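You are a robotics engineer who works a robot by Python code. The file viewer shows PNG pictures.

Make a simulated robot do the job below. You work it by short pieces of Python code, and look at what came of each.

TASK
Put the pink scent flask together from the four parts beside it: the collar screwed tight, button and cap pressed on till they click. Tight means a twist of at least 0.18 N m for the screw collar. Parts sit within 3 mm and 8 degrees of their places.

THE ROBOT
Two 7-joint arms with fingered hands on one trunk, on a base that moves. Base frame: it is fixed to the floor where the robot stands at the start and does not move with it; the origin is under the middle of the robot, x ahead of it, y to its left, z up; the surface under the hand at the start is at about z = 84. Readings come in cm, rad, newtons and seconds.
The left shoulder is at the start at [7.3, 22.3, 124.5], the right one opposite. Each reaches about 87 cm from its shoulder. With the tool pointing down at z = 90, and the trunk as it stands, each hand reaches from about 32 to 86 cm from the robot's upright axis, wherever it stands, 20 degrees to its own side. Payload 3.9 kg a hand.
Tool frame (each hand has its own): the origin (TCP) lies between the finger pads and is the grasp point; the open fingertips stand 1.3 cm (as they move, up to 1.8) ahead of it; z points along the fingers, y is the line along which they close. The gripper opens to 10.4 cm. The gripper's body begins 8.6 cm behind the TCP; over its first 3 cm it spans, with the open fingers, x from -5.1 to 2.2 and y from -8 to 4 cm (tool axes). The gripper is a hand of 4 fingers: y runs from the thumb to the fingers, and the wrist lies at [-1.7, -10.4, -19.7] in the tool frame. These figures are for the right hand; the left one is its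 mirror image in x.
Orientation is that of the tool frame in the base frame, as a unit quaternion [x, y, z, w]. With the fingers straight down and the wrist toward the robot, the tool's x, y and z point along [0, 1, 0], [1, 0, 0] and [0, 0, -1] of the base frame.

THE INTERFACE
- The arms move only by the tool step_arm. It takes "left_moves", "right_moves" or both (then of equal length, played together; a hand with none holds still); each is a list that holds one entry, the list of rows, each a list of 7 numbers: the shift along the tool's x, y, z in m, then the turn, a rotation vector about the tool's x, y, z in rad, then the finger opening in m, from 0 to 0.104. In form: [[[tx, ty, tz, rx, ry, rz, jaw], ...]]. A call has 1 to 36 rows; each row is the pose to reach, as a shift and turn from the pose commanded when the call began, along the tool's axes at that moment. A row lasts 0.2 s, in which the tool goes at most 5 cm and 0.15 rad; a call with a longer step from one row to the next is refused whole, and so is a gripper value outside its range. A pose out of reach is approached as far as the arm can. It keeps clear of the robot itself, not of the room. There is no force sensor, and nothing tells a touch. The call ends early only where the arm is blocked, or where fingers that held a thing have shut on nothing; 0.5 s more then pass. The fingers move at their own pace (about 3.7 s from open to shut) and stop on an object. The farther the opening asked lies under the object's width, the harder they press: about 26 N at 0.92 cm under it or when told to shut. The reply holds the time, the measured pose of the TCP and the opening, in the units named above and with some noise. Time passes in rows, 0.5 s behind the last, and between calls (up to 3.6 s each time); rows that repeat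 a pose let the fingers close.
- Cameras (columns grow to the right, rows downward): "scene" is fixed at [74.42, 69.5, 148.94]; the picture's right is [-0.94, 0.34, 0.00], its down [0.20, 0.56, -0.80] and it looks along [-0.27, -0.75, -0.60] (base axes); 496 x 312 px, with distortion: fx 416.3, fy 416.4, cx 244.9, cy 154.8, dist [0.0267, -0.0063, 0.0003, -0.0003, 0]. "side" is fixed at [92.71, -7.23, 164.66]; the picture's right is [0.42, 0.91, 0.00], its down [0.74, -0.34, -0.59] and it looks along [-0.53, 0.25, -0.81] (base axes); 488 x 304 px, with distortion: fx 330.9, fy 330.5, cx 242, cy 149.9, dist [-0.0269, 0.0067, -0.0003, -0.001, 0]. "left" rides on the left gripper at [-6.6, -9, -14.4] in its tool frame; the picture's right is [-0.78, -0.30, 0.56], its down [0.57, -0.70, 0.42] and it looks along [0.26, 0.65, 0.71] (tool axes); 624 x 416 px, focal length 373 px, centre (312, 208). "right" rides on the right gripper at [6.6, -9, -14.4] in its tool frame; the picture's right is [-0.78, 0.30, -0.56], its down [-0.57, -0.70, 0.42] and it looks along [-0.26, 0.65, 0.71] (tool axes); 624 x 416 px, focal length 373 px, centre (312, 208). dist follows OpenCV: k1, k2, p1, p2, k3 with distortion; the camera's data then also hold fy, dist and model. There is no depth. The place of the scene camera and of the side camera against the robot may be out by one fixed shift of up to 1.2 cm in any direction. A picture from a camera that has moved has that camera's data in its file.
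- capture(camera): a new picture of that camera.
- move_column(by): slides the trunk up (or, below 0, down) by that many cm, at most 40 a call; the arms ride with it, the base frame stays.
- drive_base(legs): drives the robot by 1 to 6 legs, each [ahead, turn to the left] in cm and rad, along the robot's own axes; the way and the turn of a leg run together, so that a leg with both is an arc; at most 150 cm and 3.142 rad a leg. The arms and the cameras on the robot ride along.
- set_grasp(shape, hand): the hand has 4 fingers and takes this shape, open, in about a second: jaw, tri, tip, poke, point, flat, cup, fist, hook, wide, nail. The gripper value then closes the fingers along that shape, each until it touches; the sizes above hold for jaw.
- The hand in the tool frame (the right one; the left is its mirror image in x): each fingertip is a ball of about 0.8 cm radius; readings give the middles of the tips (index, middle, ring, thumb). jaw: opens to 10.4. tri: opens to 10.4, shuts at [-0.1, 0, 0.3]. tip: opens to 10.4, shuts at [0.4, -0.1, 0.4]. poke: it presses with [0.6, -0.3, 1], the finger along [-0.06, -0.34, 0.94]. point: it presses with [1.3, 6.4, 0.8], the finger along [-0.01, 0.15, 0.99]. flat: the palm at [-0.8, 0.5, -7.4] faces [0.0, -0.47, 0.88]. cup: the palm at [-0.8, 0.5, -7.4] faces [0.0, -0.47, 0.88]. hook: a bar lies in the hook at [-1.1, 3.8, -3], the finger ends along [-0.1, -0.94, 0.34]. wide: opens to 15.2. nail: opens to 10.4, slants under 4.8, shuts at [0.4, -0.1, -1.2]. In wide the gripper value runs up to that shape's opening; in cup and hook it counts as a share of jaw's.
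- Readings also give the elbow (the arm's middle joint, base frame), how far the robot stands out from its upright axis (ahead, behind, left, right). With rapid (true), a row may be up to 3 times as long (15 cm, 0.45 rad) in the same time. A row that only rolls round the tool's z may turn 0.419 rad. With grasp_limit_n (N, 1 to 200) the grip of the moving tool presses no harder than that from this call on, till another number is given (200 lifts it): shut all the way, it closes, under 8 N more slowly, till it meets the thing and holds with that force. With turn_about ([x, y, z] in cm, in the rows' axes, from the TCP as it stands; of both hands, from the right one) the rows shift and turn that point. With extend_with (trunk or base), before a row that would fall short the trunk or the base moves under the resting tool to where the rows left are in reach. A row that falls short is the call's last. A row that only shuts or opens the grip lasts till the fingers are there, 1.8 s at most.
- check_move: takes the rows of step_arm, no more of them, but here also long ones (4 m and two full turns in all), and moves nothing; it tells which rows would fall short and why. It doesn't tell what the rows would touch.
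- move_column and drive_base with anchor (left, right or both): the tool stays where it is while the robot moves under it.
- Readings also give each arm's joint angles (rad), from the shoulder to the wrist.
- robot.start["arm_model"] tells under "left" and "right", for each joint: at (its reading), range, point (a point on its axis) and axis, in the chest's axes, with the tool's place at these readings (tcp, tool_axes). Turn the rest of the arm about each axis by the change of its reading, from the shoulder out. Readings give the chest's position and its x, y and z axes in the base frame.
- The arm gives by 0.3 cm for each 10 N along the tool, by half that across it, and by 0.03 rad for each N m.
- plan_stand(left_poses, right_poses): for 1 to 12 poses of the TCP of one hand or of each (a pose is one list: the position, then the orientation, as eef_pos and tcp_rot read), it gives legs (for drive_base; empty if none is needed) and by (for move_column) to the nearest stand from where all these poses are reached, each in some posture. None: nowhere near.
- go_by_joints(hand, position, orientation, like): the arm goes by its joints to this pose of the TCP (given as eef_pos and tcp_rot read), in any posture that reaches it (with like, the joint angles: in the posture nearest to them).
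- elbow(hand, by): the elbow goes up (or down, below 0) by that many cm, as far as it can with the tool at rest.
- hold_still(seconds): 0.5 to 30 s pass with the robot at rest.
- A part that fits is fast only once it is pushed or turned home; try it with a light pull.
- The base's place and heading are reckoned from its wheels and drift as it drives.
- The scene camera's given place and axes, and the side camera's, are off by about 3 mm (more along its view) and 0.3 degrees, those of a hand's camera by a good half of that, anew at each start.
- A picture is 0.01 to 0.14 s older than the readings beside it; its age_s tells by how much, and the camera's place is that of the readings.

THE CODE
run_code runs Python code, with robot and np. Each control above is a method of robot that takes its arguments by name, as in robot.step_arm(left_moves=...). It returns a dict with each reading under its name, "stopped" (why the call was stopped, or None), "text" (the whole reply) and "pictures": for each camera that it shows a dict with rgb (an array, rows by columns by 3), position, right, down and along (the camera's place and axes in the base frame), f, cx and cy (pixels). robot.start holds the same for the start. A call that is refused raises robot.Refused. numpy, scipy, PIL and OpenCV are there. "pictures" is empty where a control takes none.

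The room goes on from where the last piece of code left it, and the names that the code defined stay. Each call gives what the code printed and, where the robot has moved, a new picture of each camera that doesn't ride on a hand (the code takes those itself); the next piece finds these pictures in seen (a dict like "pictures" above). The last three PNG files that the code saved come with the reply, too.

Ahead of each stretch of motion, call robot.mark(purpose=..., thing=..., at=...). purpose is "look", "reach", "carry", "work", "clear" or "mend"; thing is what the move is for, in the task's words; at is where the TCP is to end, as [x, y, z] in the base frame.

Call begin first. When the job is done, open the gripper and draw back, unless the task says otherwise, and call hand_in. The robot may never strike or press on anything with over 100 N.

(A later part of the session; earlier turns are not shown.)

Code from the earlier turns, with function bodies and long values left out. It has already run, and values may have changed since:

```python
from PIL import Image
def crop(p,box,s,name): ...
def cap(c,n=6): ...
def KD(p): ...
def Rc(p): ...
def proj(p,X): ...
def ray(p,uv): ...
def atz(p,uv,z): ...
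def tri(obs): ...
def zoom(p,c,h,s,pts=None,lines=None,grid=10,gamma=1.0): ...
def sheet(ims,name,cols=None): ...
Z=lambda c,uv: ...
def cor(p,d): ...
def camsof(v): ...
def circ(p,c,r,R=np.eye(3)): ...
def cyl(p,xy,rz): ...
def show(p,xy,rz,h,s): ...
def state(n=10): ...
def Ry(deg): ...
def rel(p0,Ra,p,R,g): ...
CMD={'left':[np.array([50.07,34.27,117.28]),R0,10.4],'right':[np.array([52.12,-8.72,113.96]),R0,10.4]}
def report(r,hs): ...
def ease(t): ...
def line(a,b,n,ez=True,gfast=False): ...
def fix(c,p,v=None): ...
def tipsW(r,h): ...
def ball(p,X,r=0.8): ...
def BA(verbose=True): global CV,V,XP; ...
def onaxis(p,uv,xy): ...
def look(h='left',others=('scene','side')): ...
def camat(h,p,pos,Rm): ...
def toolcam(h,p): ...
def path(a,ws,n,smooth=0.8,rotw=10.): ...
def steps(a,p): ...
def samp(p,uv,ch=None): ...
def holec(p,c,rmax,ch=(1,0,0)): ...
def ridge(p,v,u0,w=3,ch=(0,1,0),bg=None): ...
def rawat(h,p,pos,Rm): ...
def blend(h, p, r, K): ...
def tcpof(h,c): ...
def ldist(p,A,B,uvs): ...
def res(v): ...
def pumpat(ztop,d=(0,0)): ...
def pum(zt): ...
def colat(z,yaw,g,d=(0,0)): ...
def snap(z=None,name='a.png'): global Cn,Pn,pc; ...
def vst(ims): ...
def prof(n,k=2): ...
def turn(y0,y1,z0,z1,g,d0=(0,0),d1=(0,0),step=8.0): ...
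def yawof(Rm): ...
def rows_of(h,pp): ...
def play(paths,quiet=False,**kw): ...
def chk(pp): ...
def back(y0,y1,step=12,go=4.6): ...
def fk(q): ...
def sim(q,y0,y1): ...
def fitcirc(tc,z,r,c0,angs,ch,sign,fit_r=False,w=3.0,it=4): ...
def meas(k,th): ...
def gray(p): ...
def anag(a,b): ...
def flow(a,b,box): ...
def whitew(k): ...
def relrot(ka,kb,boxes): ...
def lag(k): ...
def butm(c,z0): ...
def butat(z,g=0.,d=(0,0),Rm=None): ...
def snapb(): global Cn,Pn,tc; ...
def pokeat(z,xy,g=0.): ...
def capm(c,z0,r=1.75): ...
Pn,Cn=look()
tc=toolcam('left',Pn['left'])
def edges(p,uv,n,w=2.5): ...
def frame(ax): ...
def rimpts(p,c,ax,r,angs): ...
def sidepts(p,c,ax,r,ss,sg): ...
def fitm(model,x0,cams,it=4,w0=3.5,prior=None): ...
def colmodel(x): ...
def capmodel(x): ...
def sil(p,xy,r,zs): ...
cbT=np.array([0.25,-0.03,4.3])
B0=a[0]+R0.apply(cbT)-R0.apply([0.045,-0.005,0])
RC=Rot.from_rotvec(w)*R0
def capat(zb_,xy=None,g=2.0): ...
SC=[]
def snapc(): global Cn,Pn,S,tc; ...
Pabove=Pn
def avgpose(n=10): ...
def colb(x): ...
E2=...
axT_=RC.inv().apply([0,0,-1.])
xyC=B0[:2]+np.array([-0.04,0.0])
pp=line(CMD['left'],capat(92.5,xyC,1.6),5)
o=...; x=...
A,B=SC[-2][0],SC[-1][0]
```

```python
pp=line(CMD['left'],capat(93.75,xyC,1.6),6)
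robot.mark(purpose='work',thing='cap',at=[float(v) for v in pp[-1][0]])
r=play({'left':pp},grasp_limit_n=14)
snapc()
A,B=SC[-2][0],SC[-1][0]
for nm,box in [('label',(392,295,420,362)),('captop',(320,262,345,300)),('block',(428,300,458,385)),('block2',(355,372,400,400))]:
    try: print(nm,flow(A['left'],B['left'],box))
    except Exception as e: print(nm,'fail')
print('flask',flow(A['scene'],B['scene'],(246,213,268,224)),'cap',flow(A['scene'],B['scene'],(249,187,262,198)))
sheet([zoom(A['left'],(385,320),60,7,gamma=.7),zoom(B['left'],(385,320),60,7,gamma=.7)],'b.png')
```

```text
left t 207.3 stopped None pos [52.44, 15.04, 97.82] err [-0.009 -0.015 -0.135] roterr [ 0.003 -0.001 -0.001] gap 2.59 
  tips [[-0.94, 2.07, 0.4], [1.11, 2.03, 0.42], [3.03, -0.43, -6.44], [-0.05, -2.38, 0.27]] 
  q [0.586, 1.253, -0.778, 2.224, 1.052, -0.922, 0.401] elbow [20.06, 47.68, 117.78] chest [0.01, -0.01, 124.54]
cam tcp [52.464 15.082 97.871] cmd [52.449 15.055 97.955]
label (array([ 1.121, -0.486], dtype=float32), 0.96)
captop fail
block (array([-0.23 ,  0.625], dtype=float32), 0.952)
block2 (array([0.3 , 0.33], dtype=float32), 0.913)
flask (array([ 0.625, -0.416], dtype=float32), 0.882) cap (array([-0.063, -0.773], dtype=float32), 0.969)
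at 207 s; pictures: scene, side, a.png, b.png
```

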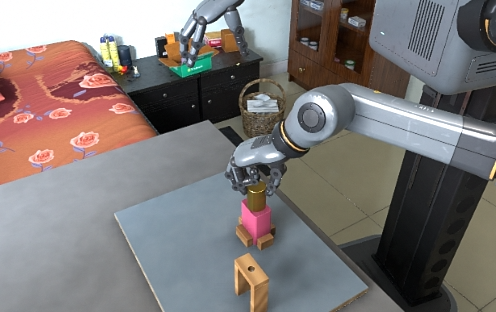

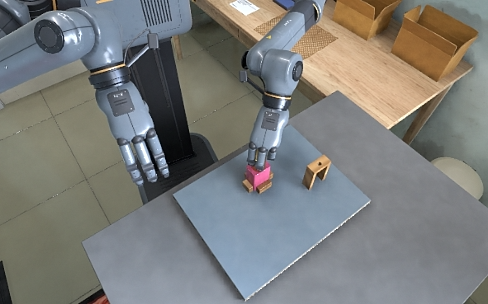

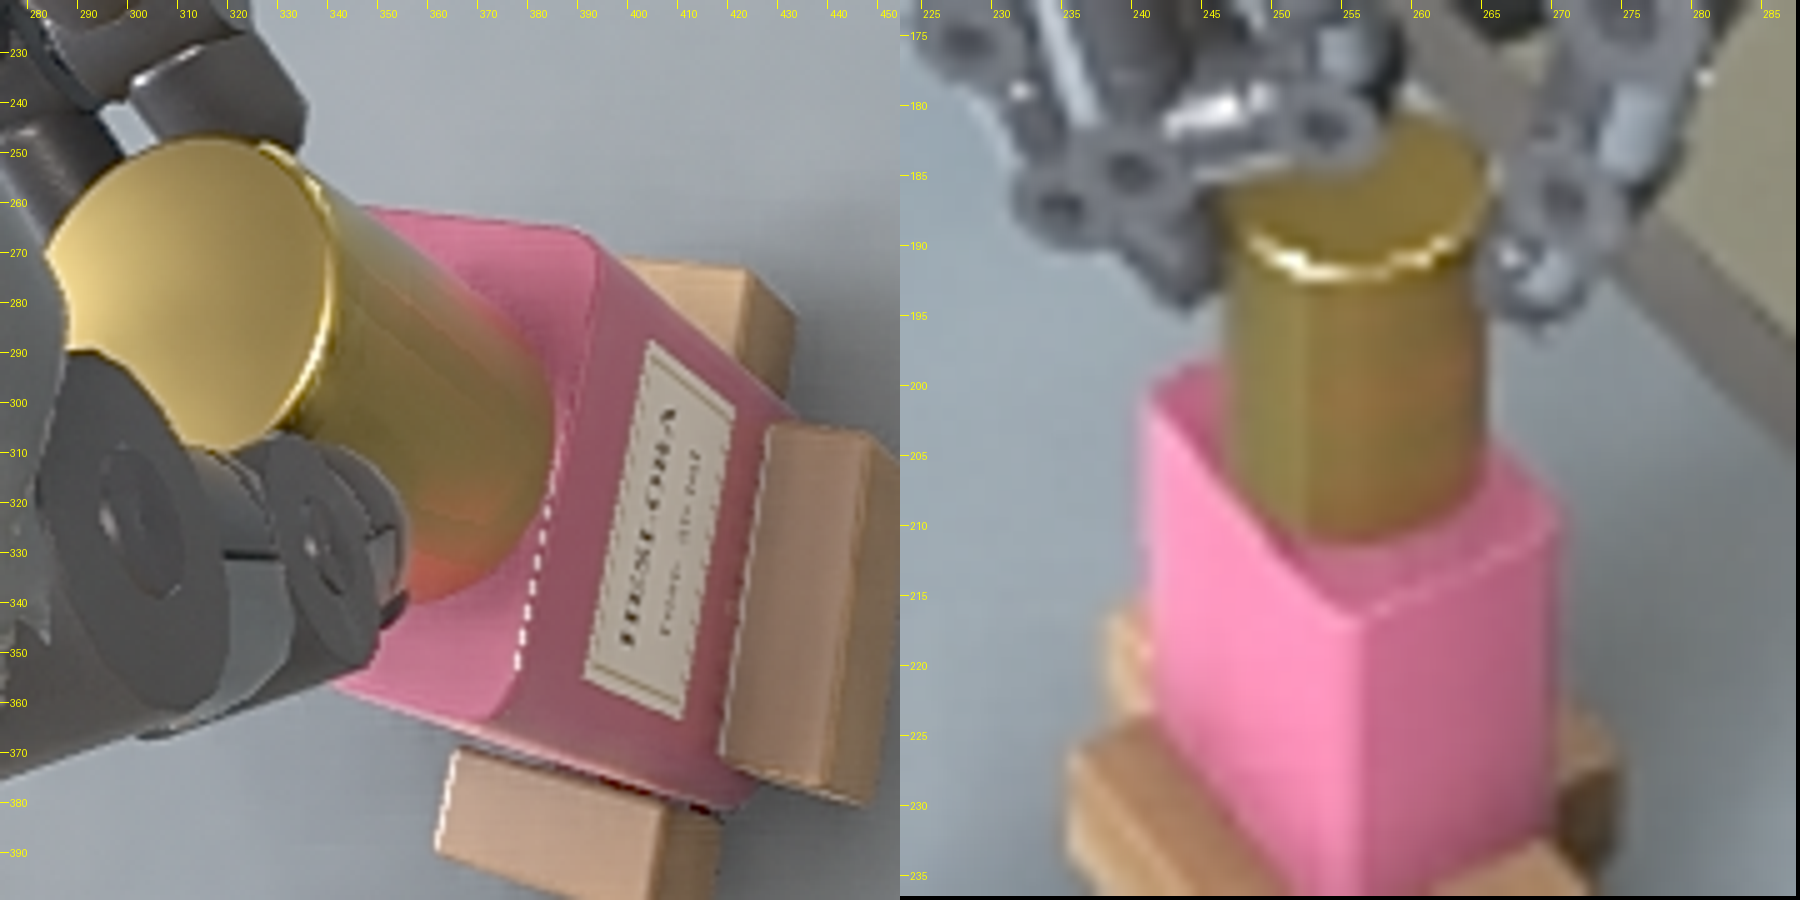

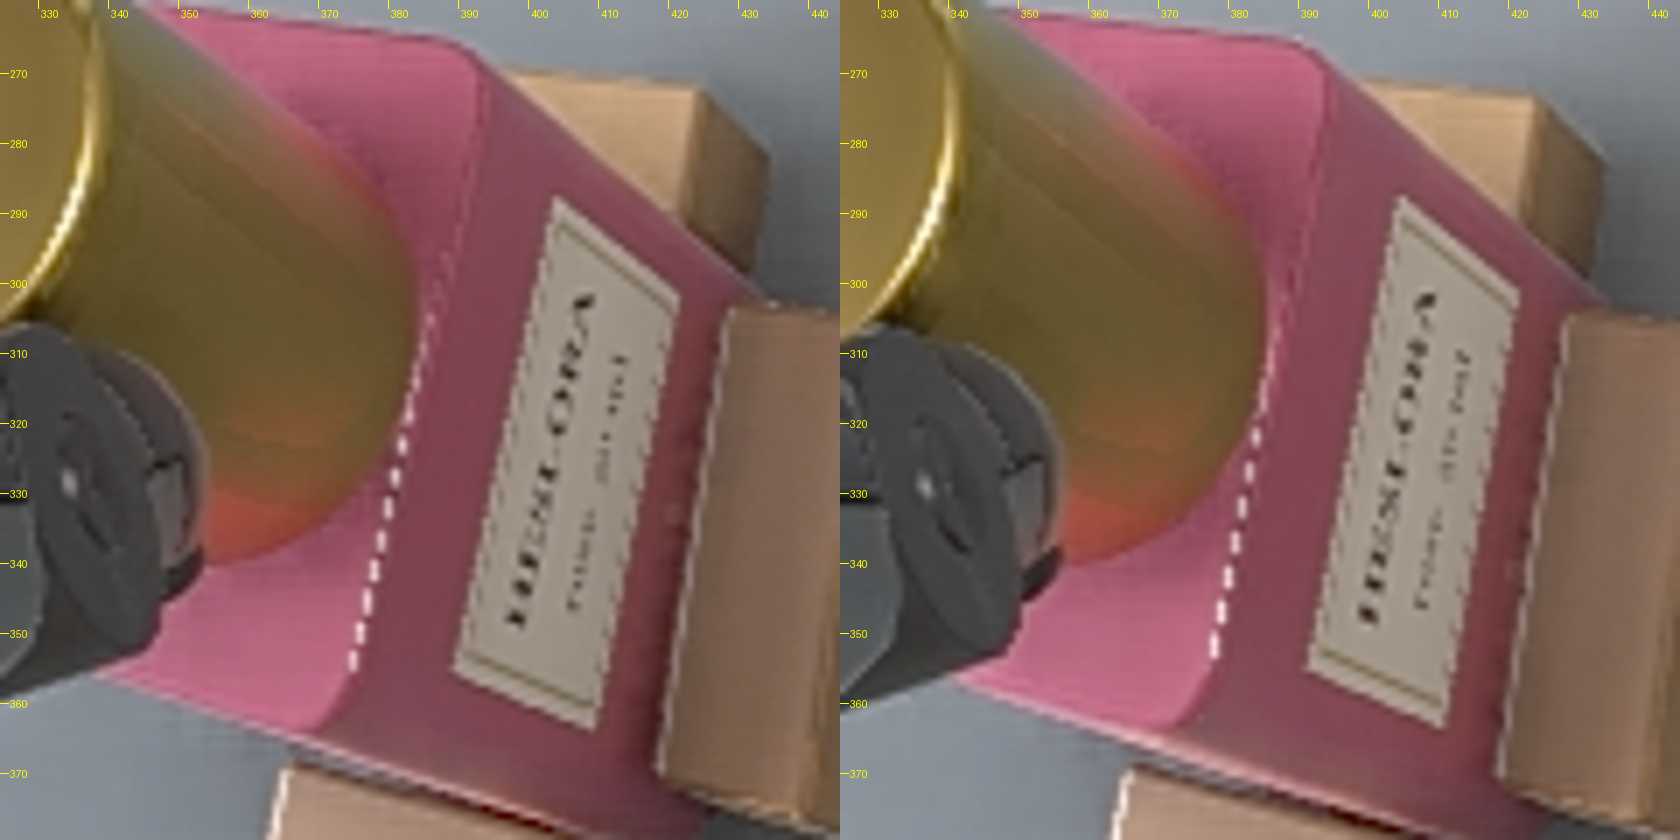

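```python
pp=line(CMD['left'],capat(94.15,xyC,1.6),3)
robot.mark(purpose='work',thing='cap',at=[float(v) for v in pp[-1][0]])
r=play({'left':pp})
snapc()
A,B=SC[-3][0],SC[-1][0]
for nm,box in [('label',(392,295,420,362)),('block',(428,300,458,385)),('block2',(355,372,400,400))]:
    try: print(nm,flow(A['left'],B['left'],box))
    except Exception as e: print(nm,'fail')
sheet([zoom(A['left'],(385,320),60,7,gamma=.7),zoom(B['left'],(385,320),60,7,gamma=.7),zoom(A['scene'],(256,212),30,14,gamma=.7,grid=5),zoom(B['scene'],(256,212),30,14,gamma=.7,grid=5)],'a.png',2)
```

```text
left t 208.4 stopped None pos [52.43, 15.13, 98.38] err [-0.019  0.075  0.025] roterr [ 0.002 -0.001  0.001] gap 2.61 
  tips [[-0.94, 2.07, 0.4], [1.11, 2.03, 0.42], [3.03, -0.43, -6.44], [-0.05, -2.38, 0.27]] 
  q [0.592, 1.26, -0.771, 2.229, 1.065, -0.927, 0.4] elbow [20.29, 47.74, 118.2] chest [0.01, -0.02, 124.55]
cam tcp [52.404 15.012 98.291] cmd [52.449 15.055 98.355]
label (array([ 1.699, -0.963], dtype=float32), 0.975)
block (array([2.941, 0.974], dtype=float32), 0.957)
block2 (array([4.267, 0.646], dtype=float32), 0.95)
at 208 s; pictures: scene, side, a.png
```

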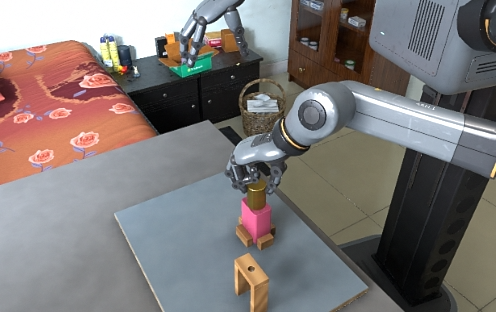

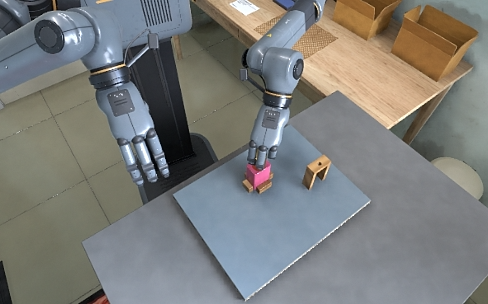

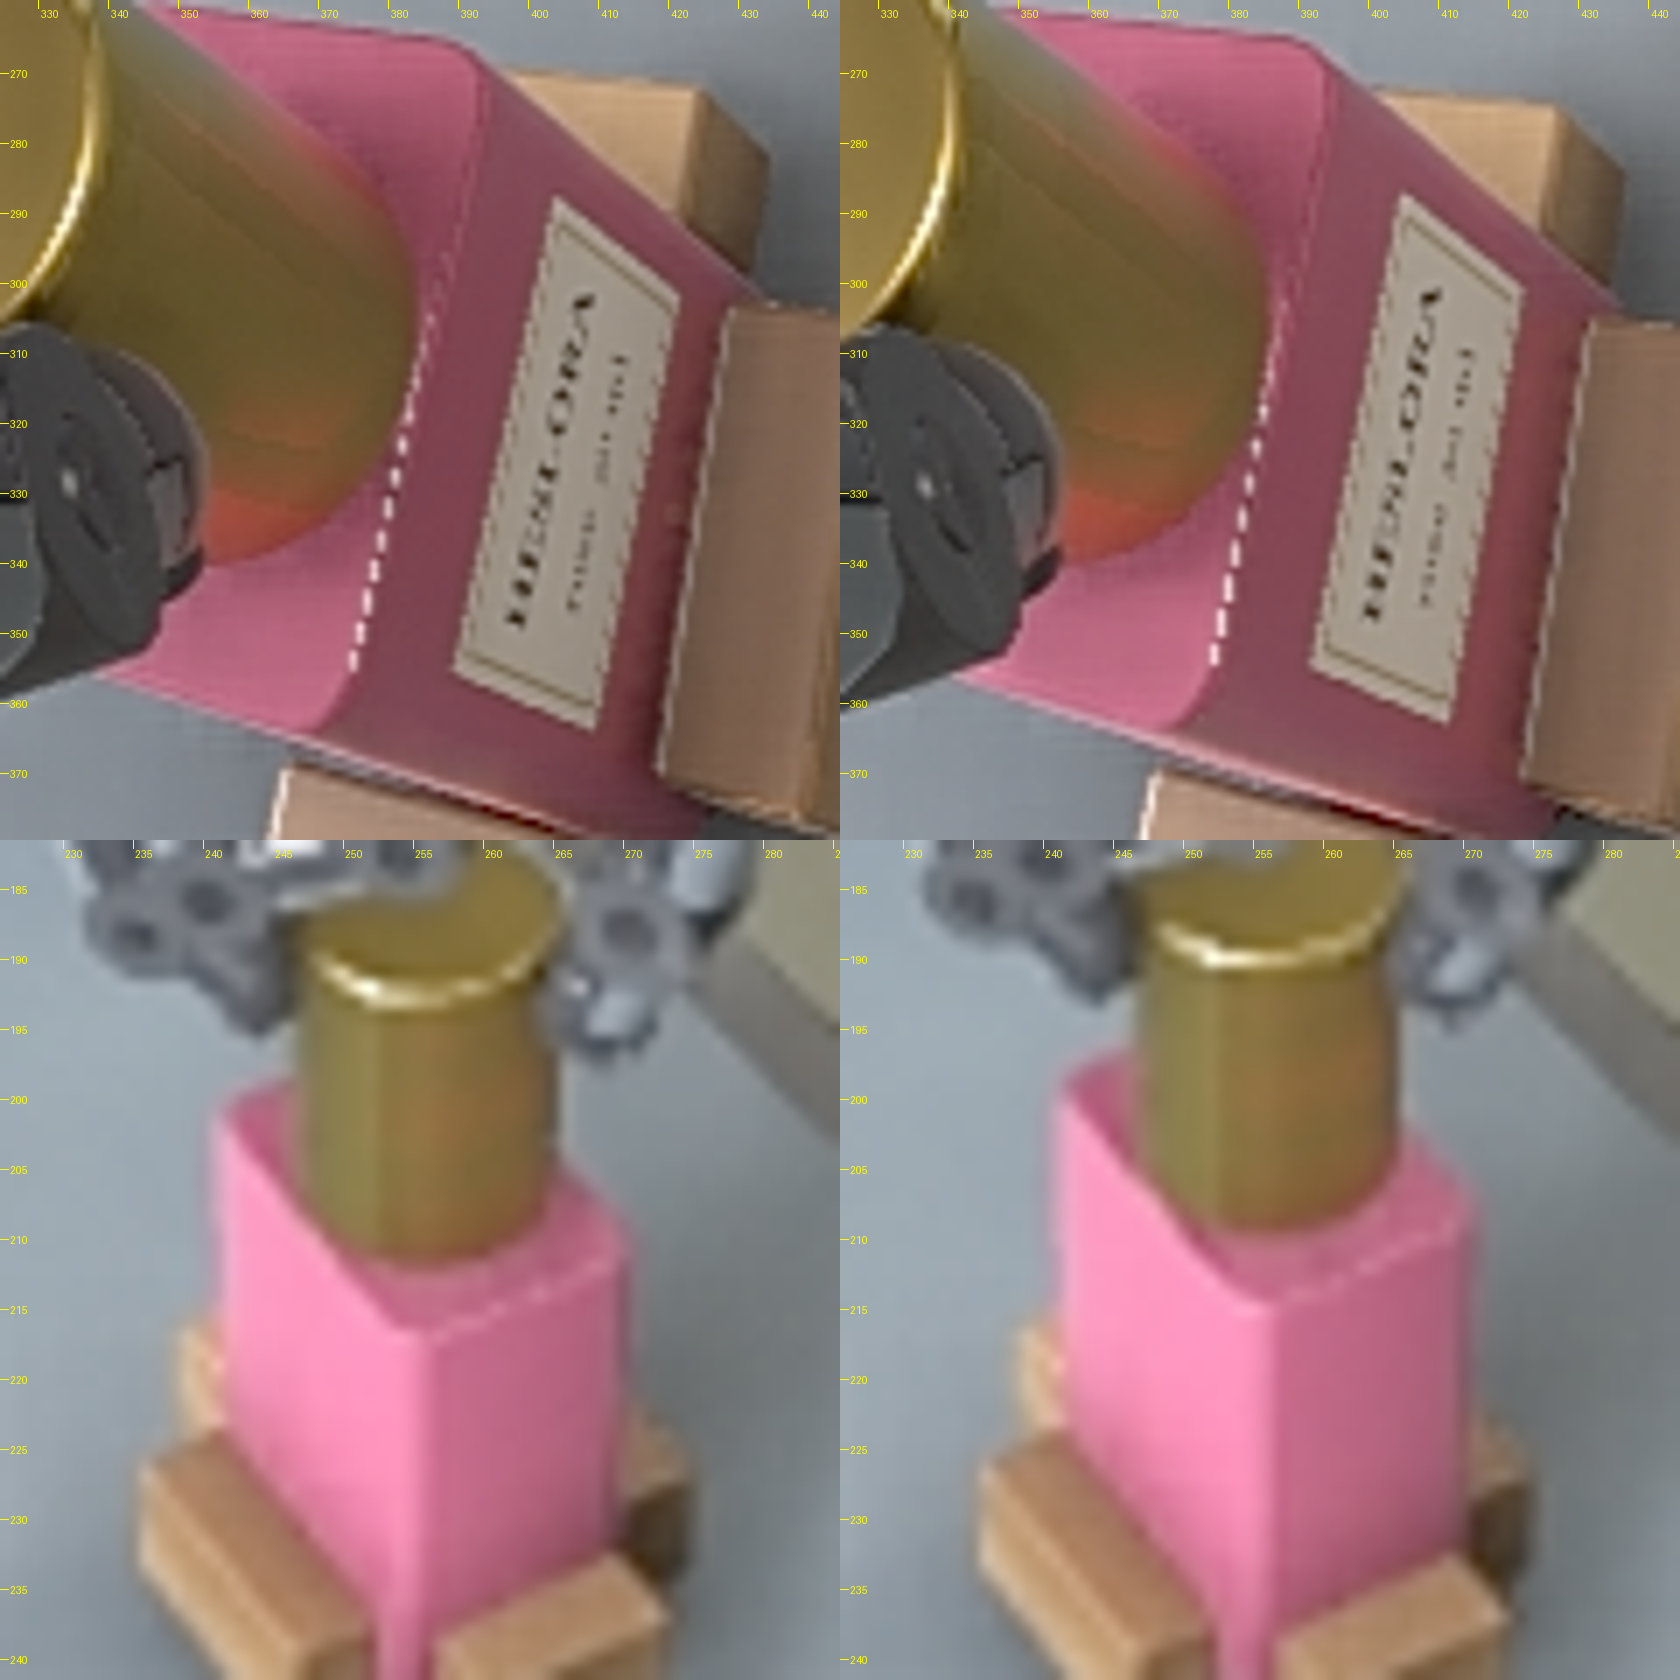

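```python
pp=line(CMD['left'],capat(93.47,xyC,1.6),4)
robot.mark(purpose='carry',thing='pink scent flask',at=[float(v) for v in pp[-1][0]])
r=play({'left':pp})
snapc()
print('flask vs pressed',flow(SC[-4][0]['scene'],SC[-1][0]['scene'],(240,213,273,230)))
end=np.array([46.0,17.5,114.0])
robot.mark(purpose='clear',thing='cap',at=[float(v) for v in end])
a=CMD['left']
pp=[[a[0],a[1],3.4],[a[0],a[1],5.0]]
b=pp[-1]
pp+=path(b,[[b[0]+[0,0,5],b[1],7.5],[end,Ry(-30),9.0]],12,smooth=1.2)
print(steps(a,pp))
if r['stopped'] is None and chk(pp):
    r=play({'left':pp})
Pn,Cn=look()
S=fix('scene',cap('scene',8)); D=fix('side',cap('side',8))
m=[(1.8,93.45),(1.8,98.25)]
sheet([zoom(S,(256,210),40,10,gamma=.8),zoom(S,(256,210),40,10,gamma=.8,lines=cyl(S,(52.48,15.15),m)),zoom(D,(258,168),40,10,gamma=.8),zoom(D,(258,168),40,10,gamma=.8,lines=cyl(D,(52.48,15.15),m))],'a.png',2)
Image.fromarray(Pn['left']['rgb'].astype(np.uint8)).resize((1248,832),Image.BICUBIC).save('h.png')
```

```text
left t 209.5 stopped None pos [52.33, 15.11, 97.78] err [-0.119  0.055  0.105] roterr [ 0.004 -0.002  0.001] gap 2.59 
  tips [[-0.94, 2.07, 0.4], [1.11, 2.03, 0.42], [3.03, -0.43, -6.44], [-0.05, -2.38, 0.27]] 
  q [0.583, 1.253, -0.778, 2.224, 1.049, -0.918, 0.4] elbow [20.06, 47.98, 117.96] chest [-0.02, -0.02, 124.55]
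cam tcp [52.304 14.992 97.701] cmd [52.449 15.055 97.675]
flask vs pressed (array([ 0.047, -0.1  ], dtype=float32), 0.995)
(np.float64(2.261331789438258), 0.08942723451856388)
14 every row is in reach
left t 213.8 stopped None pos [46.03, 17.56, 114.11] err [0.03 0.06 0.11] roterr [-0.002  0.002 -0.001] gap 8.77 
  tips [[-1.16, 5.16, 0.44], [1.13, 5.2, 0.4], [3.08, -0.68, -5.41], [0.06, -5.26, 0.29]] 
  q [0.682, 1.525, -0.339, 2.274, 1.977, -1.166, -0.293] elbow [17.27, 49.81, 126.55] chest [0.14, -0.01, 124.72]
at 214 s; pictures: scene, side, a.png, h.png
```

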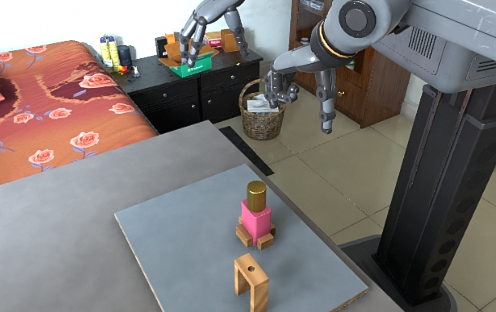

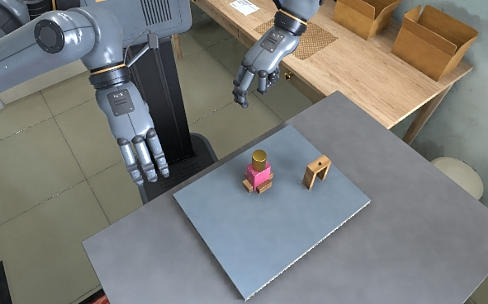

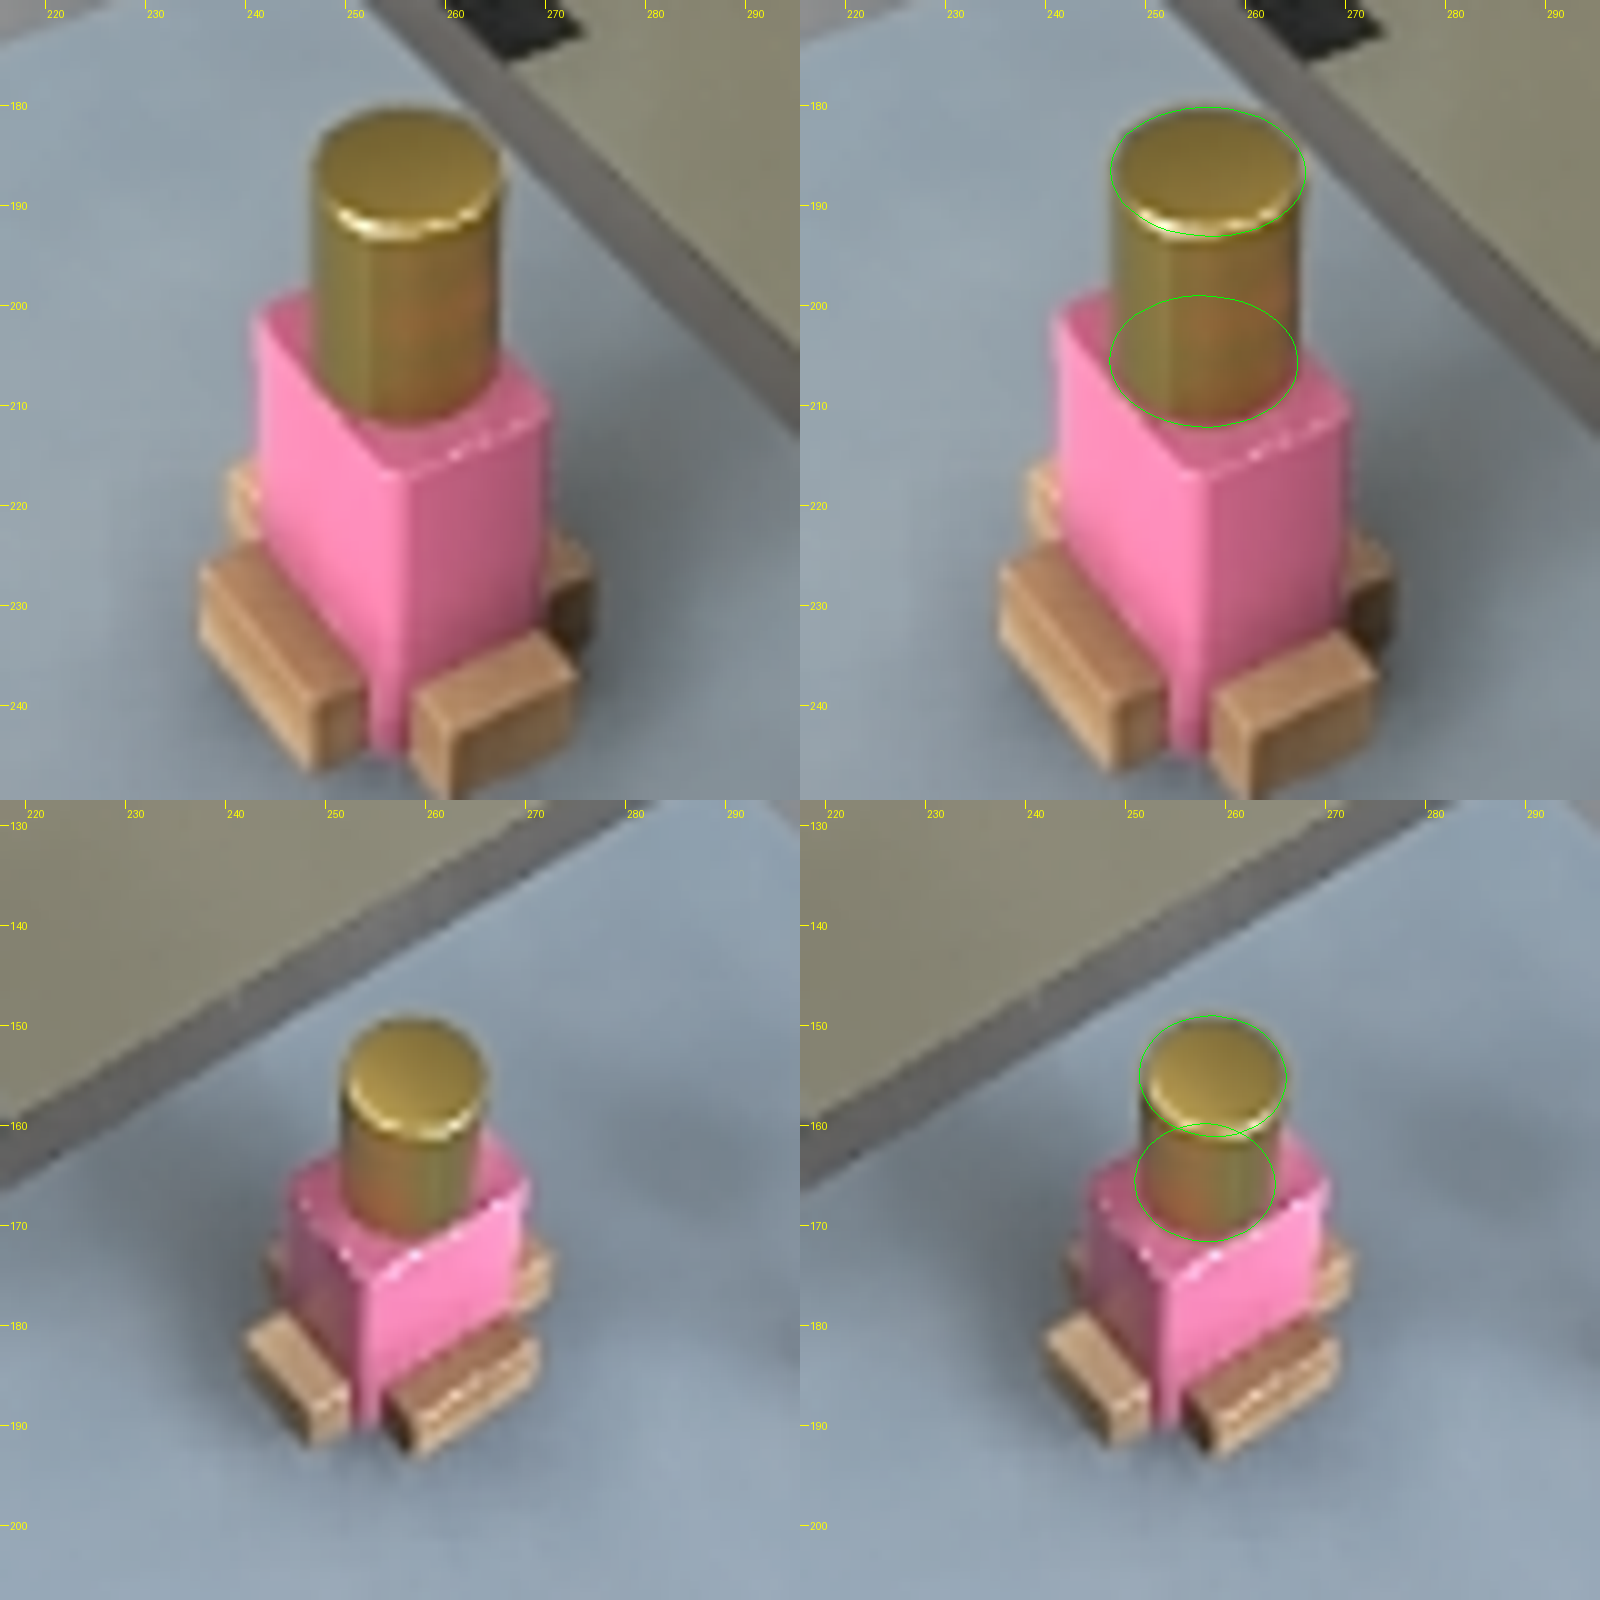

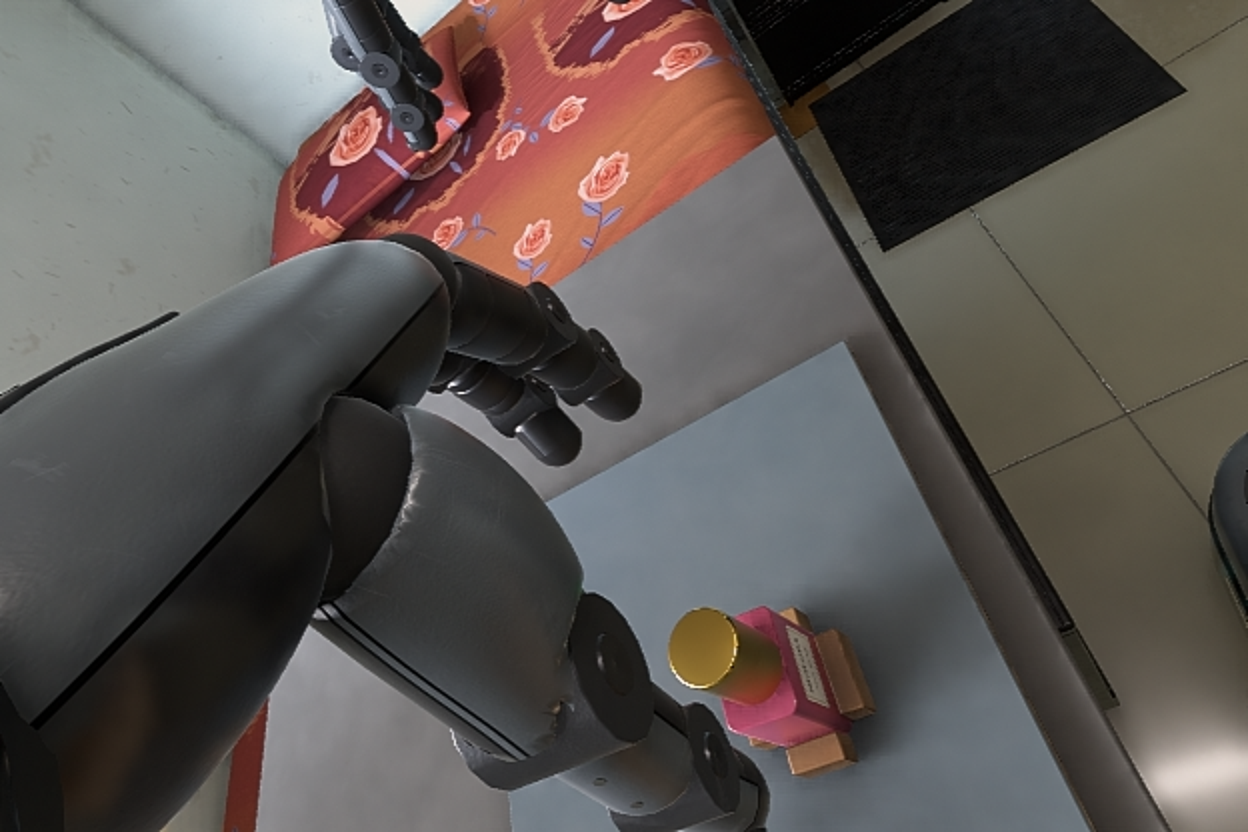

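Request:
hand_in()

```text
Handed in.
```

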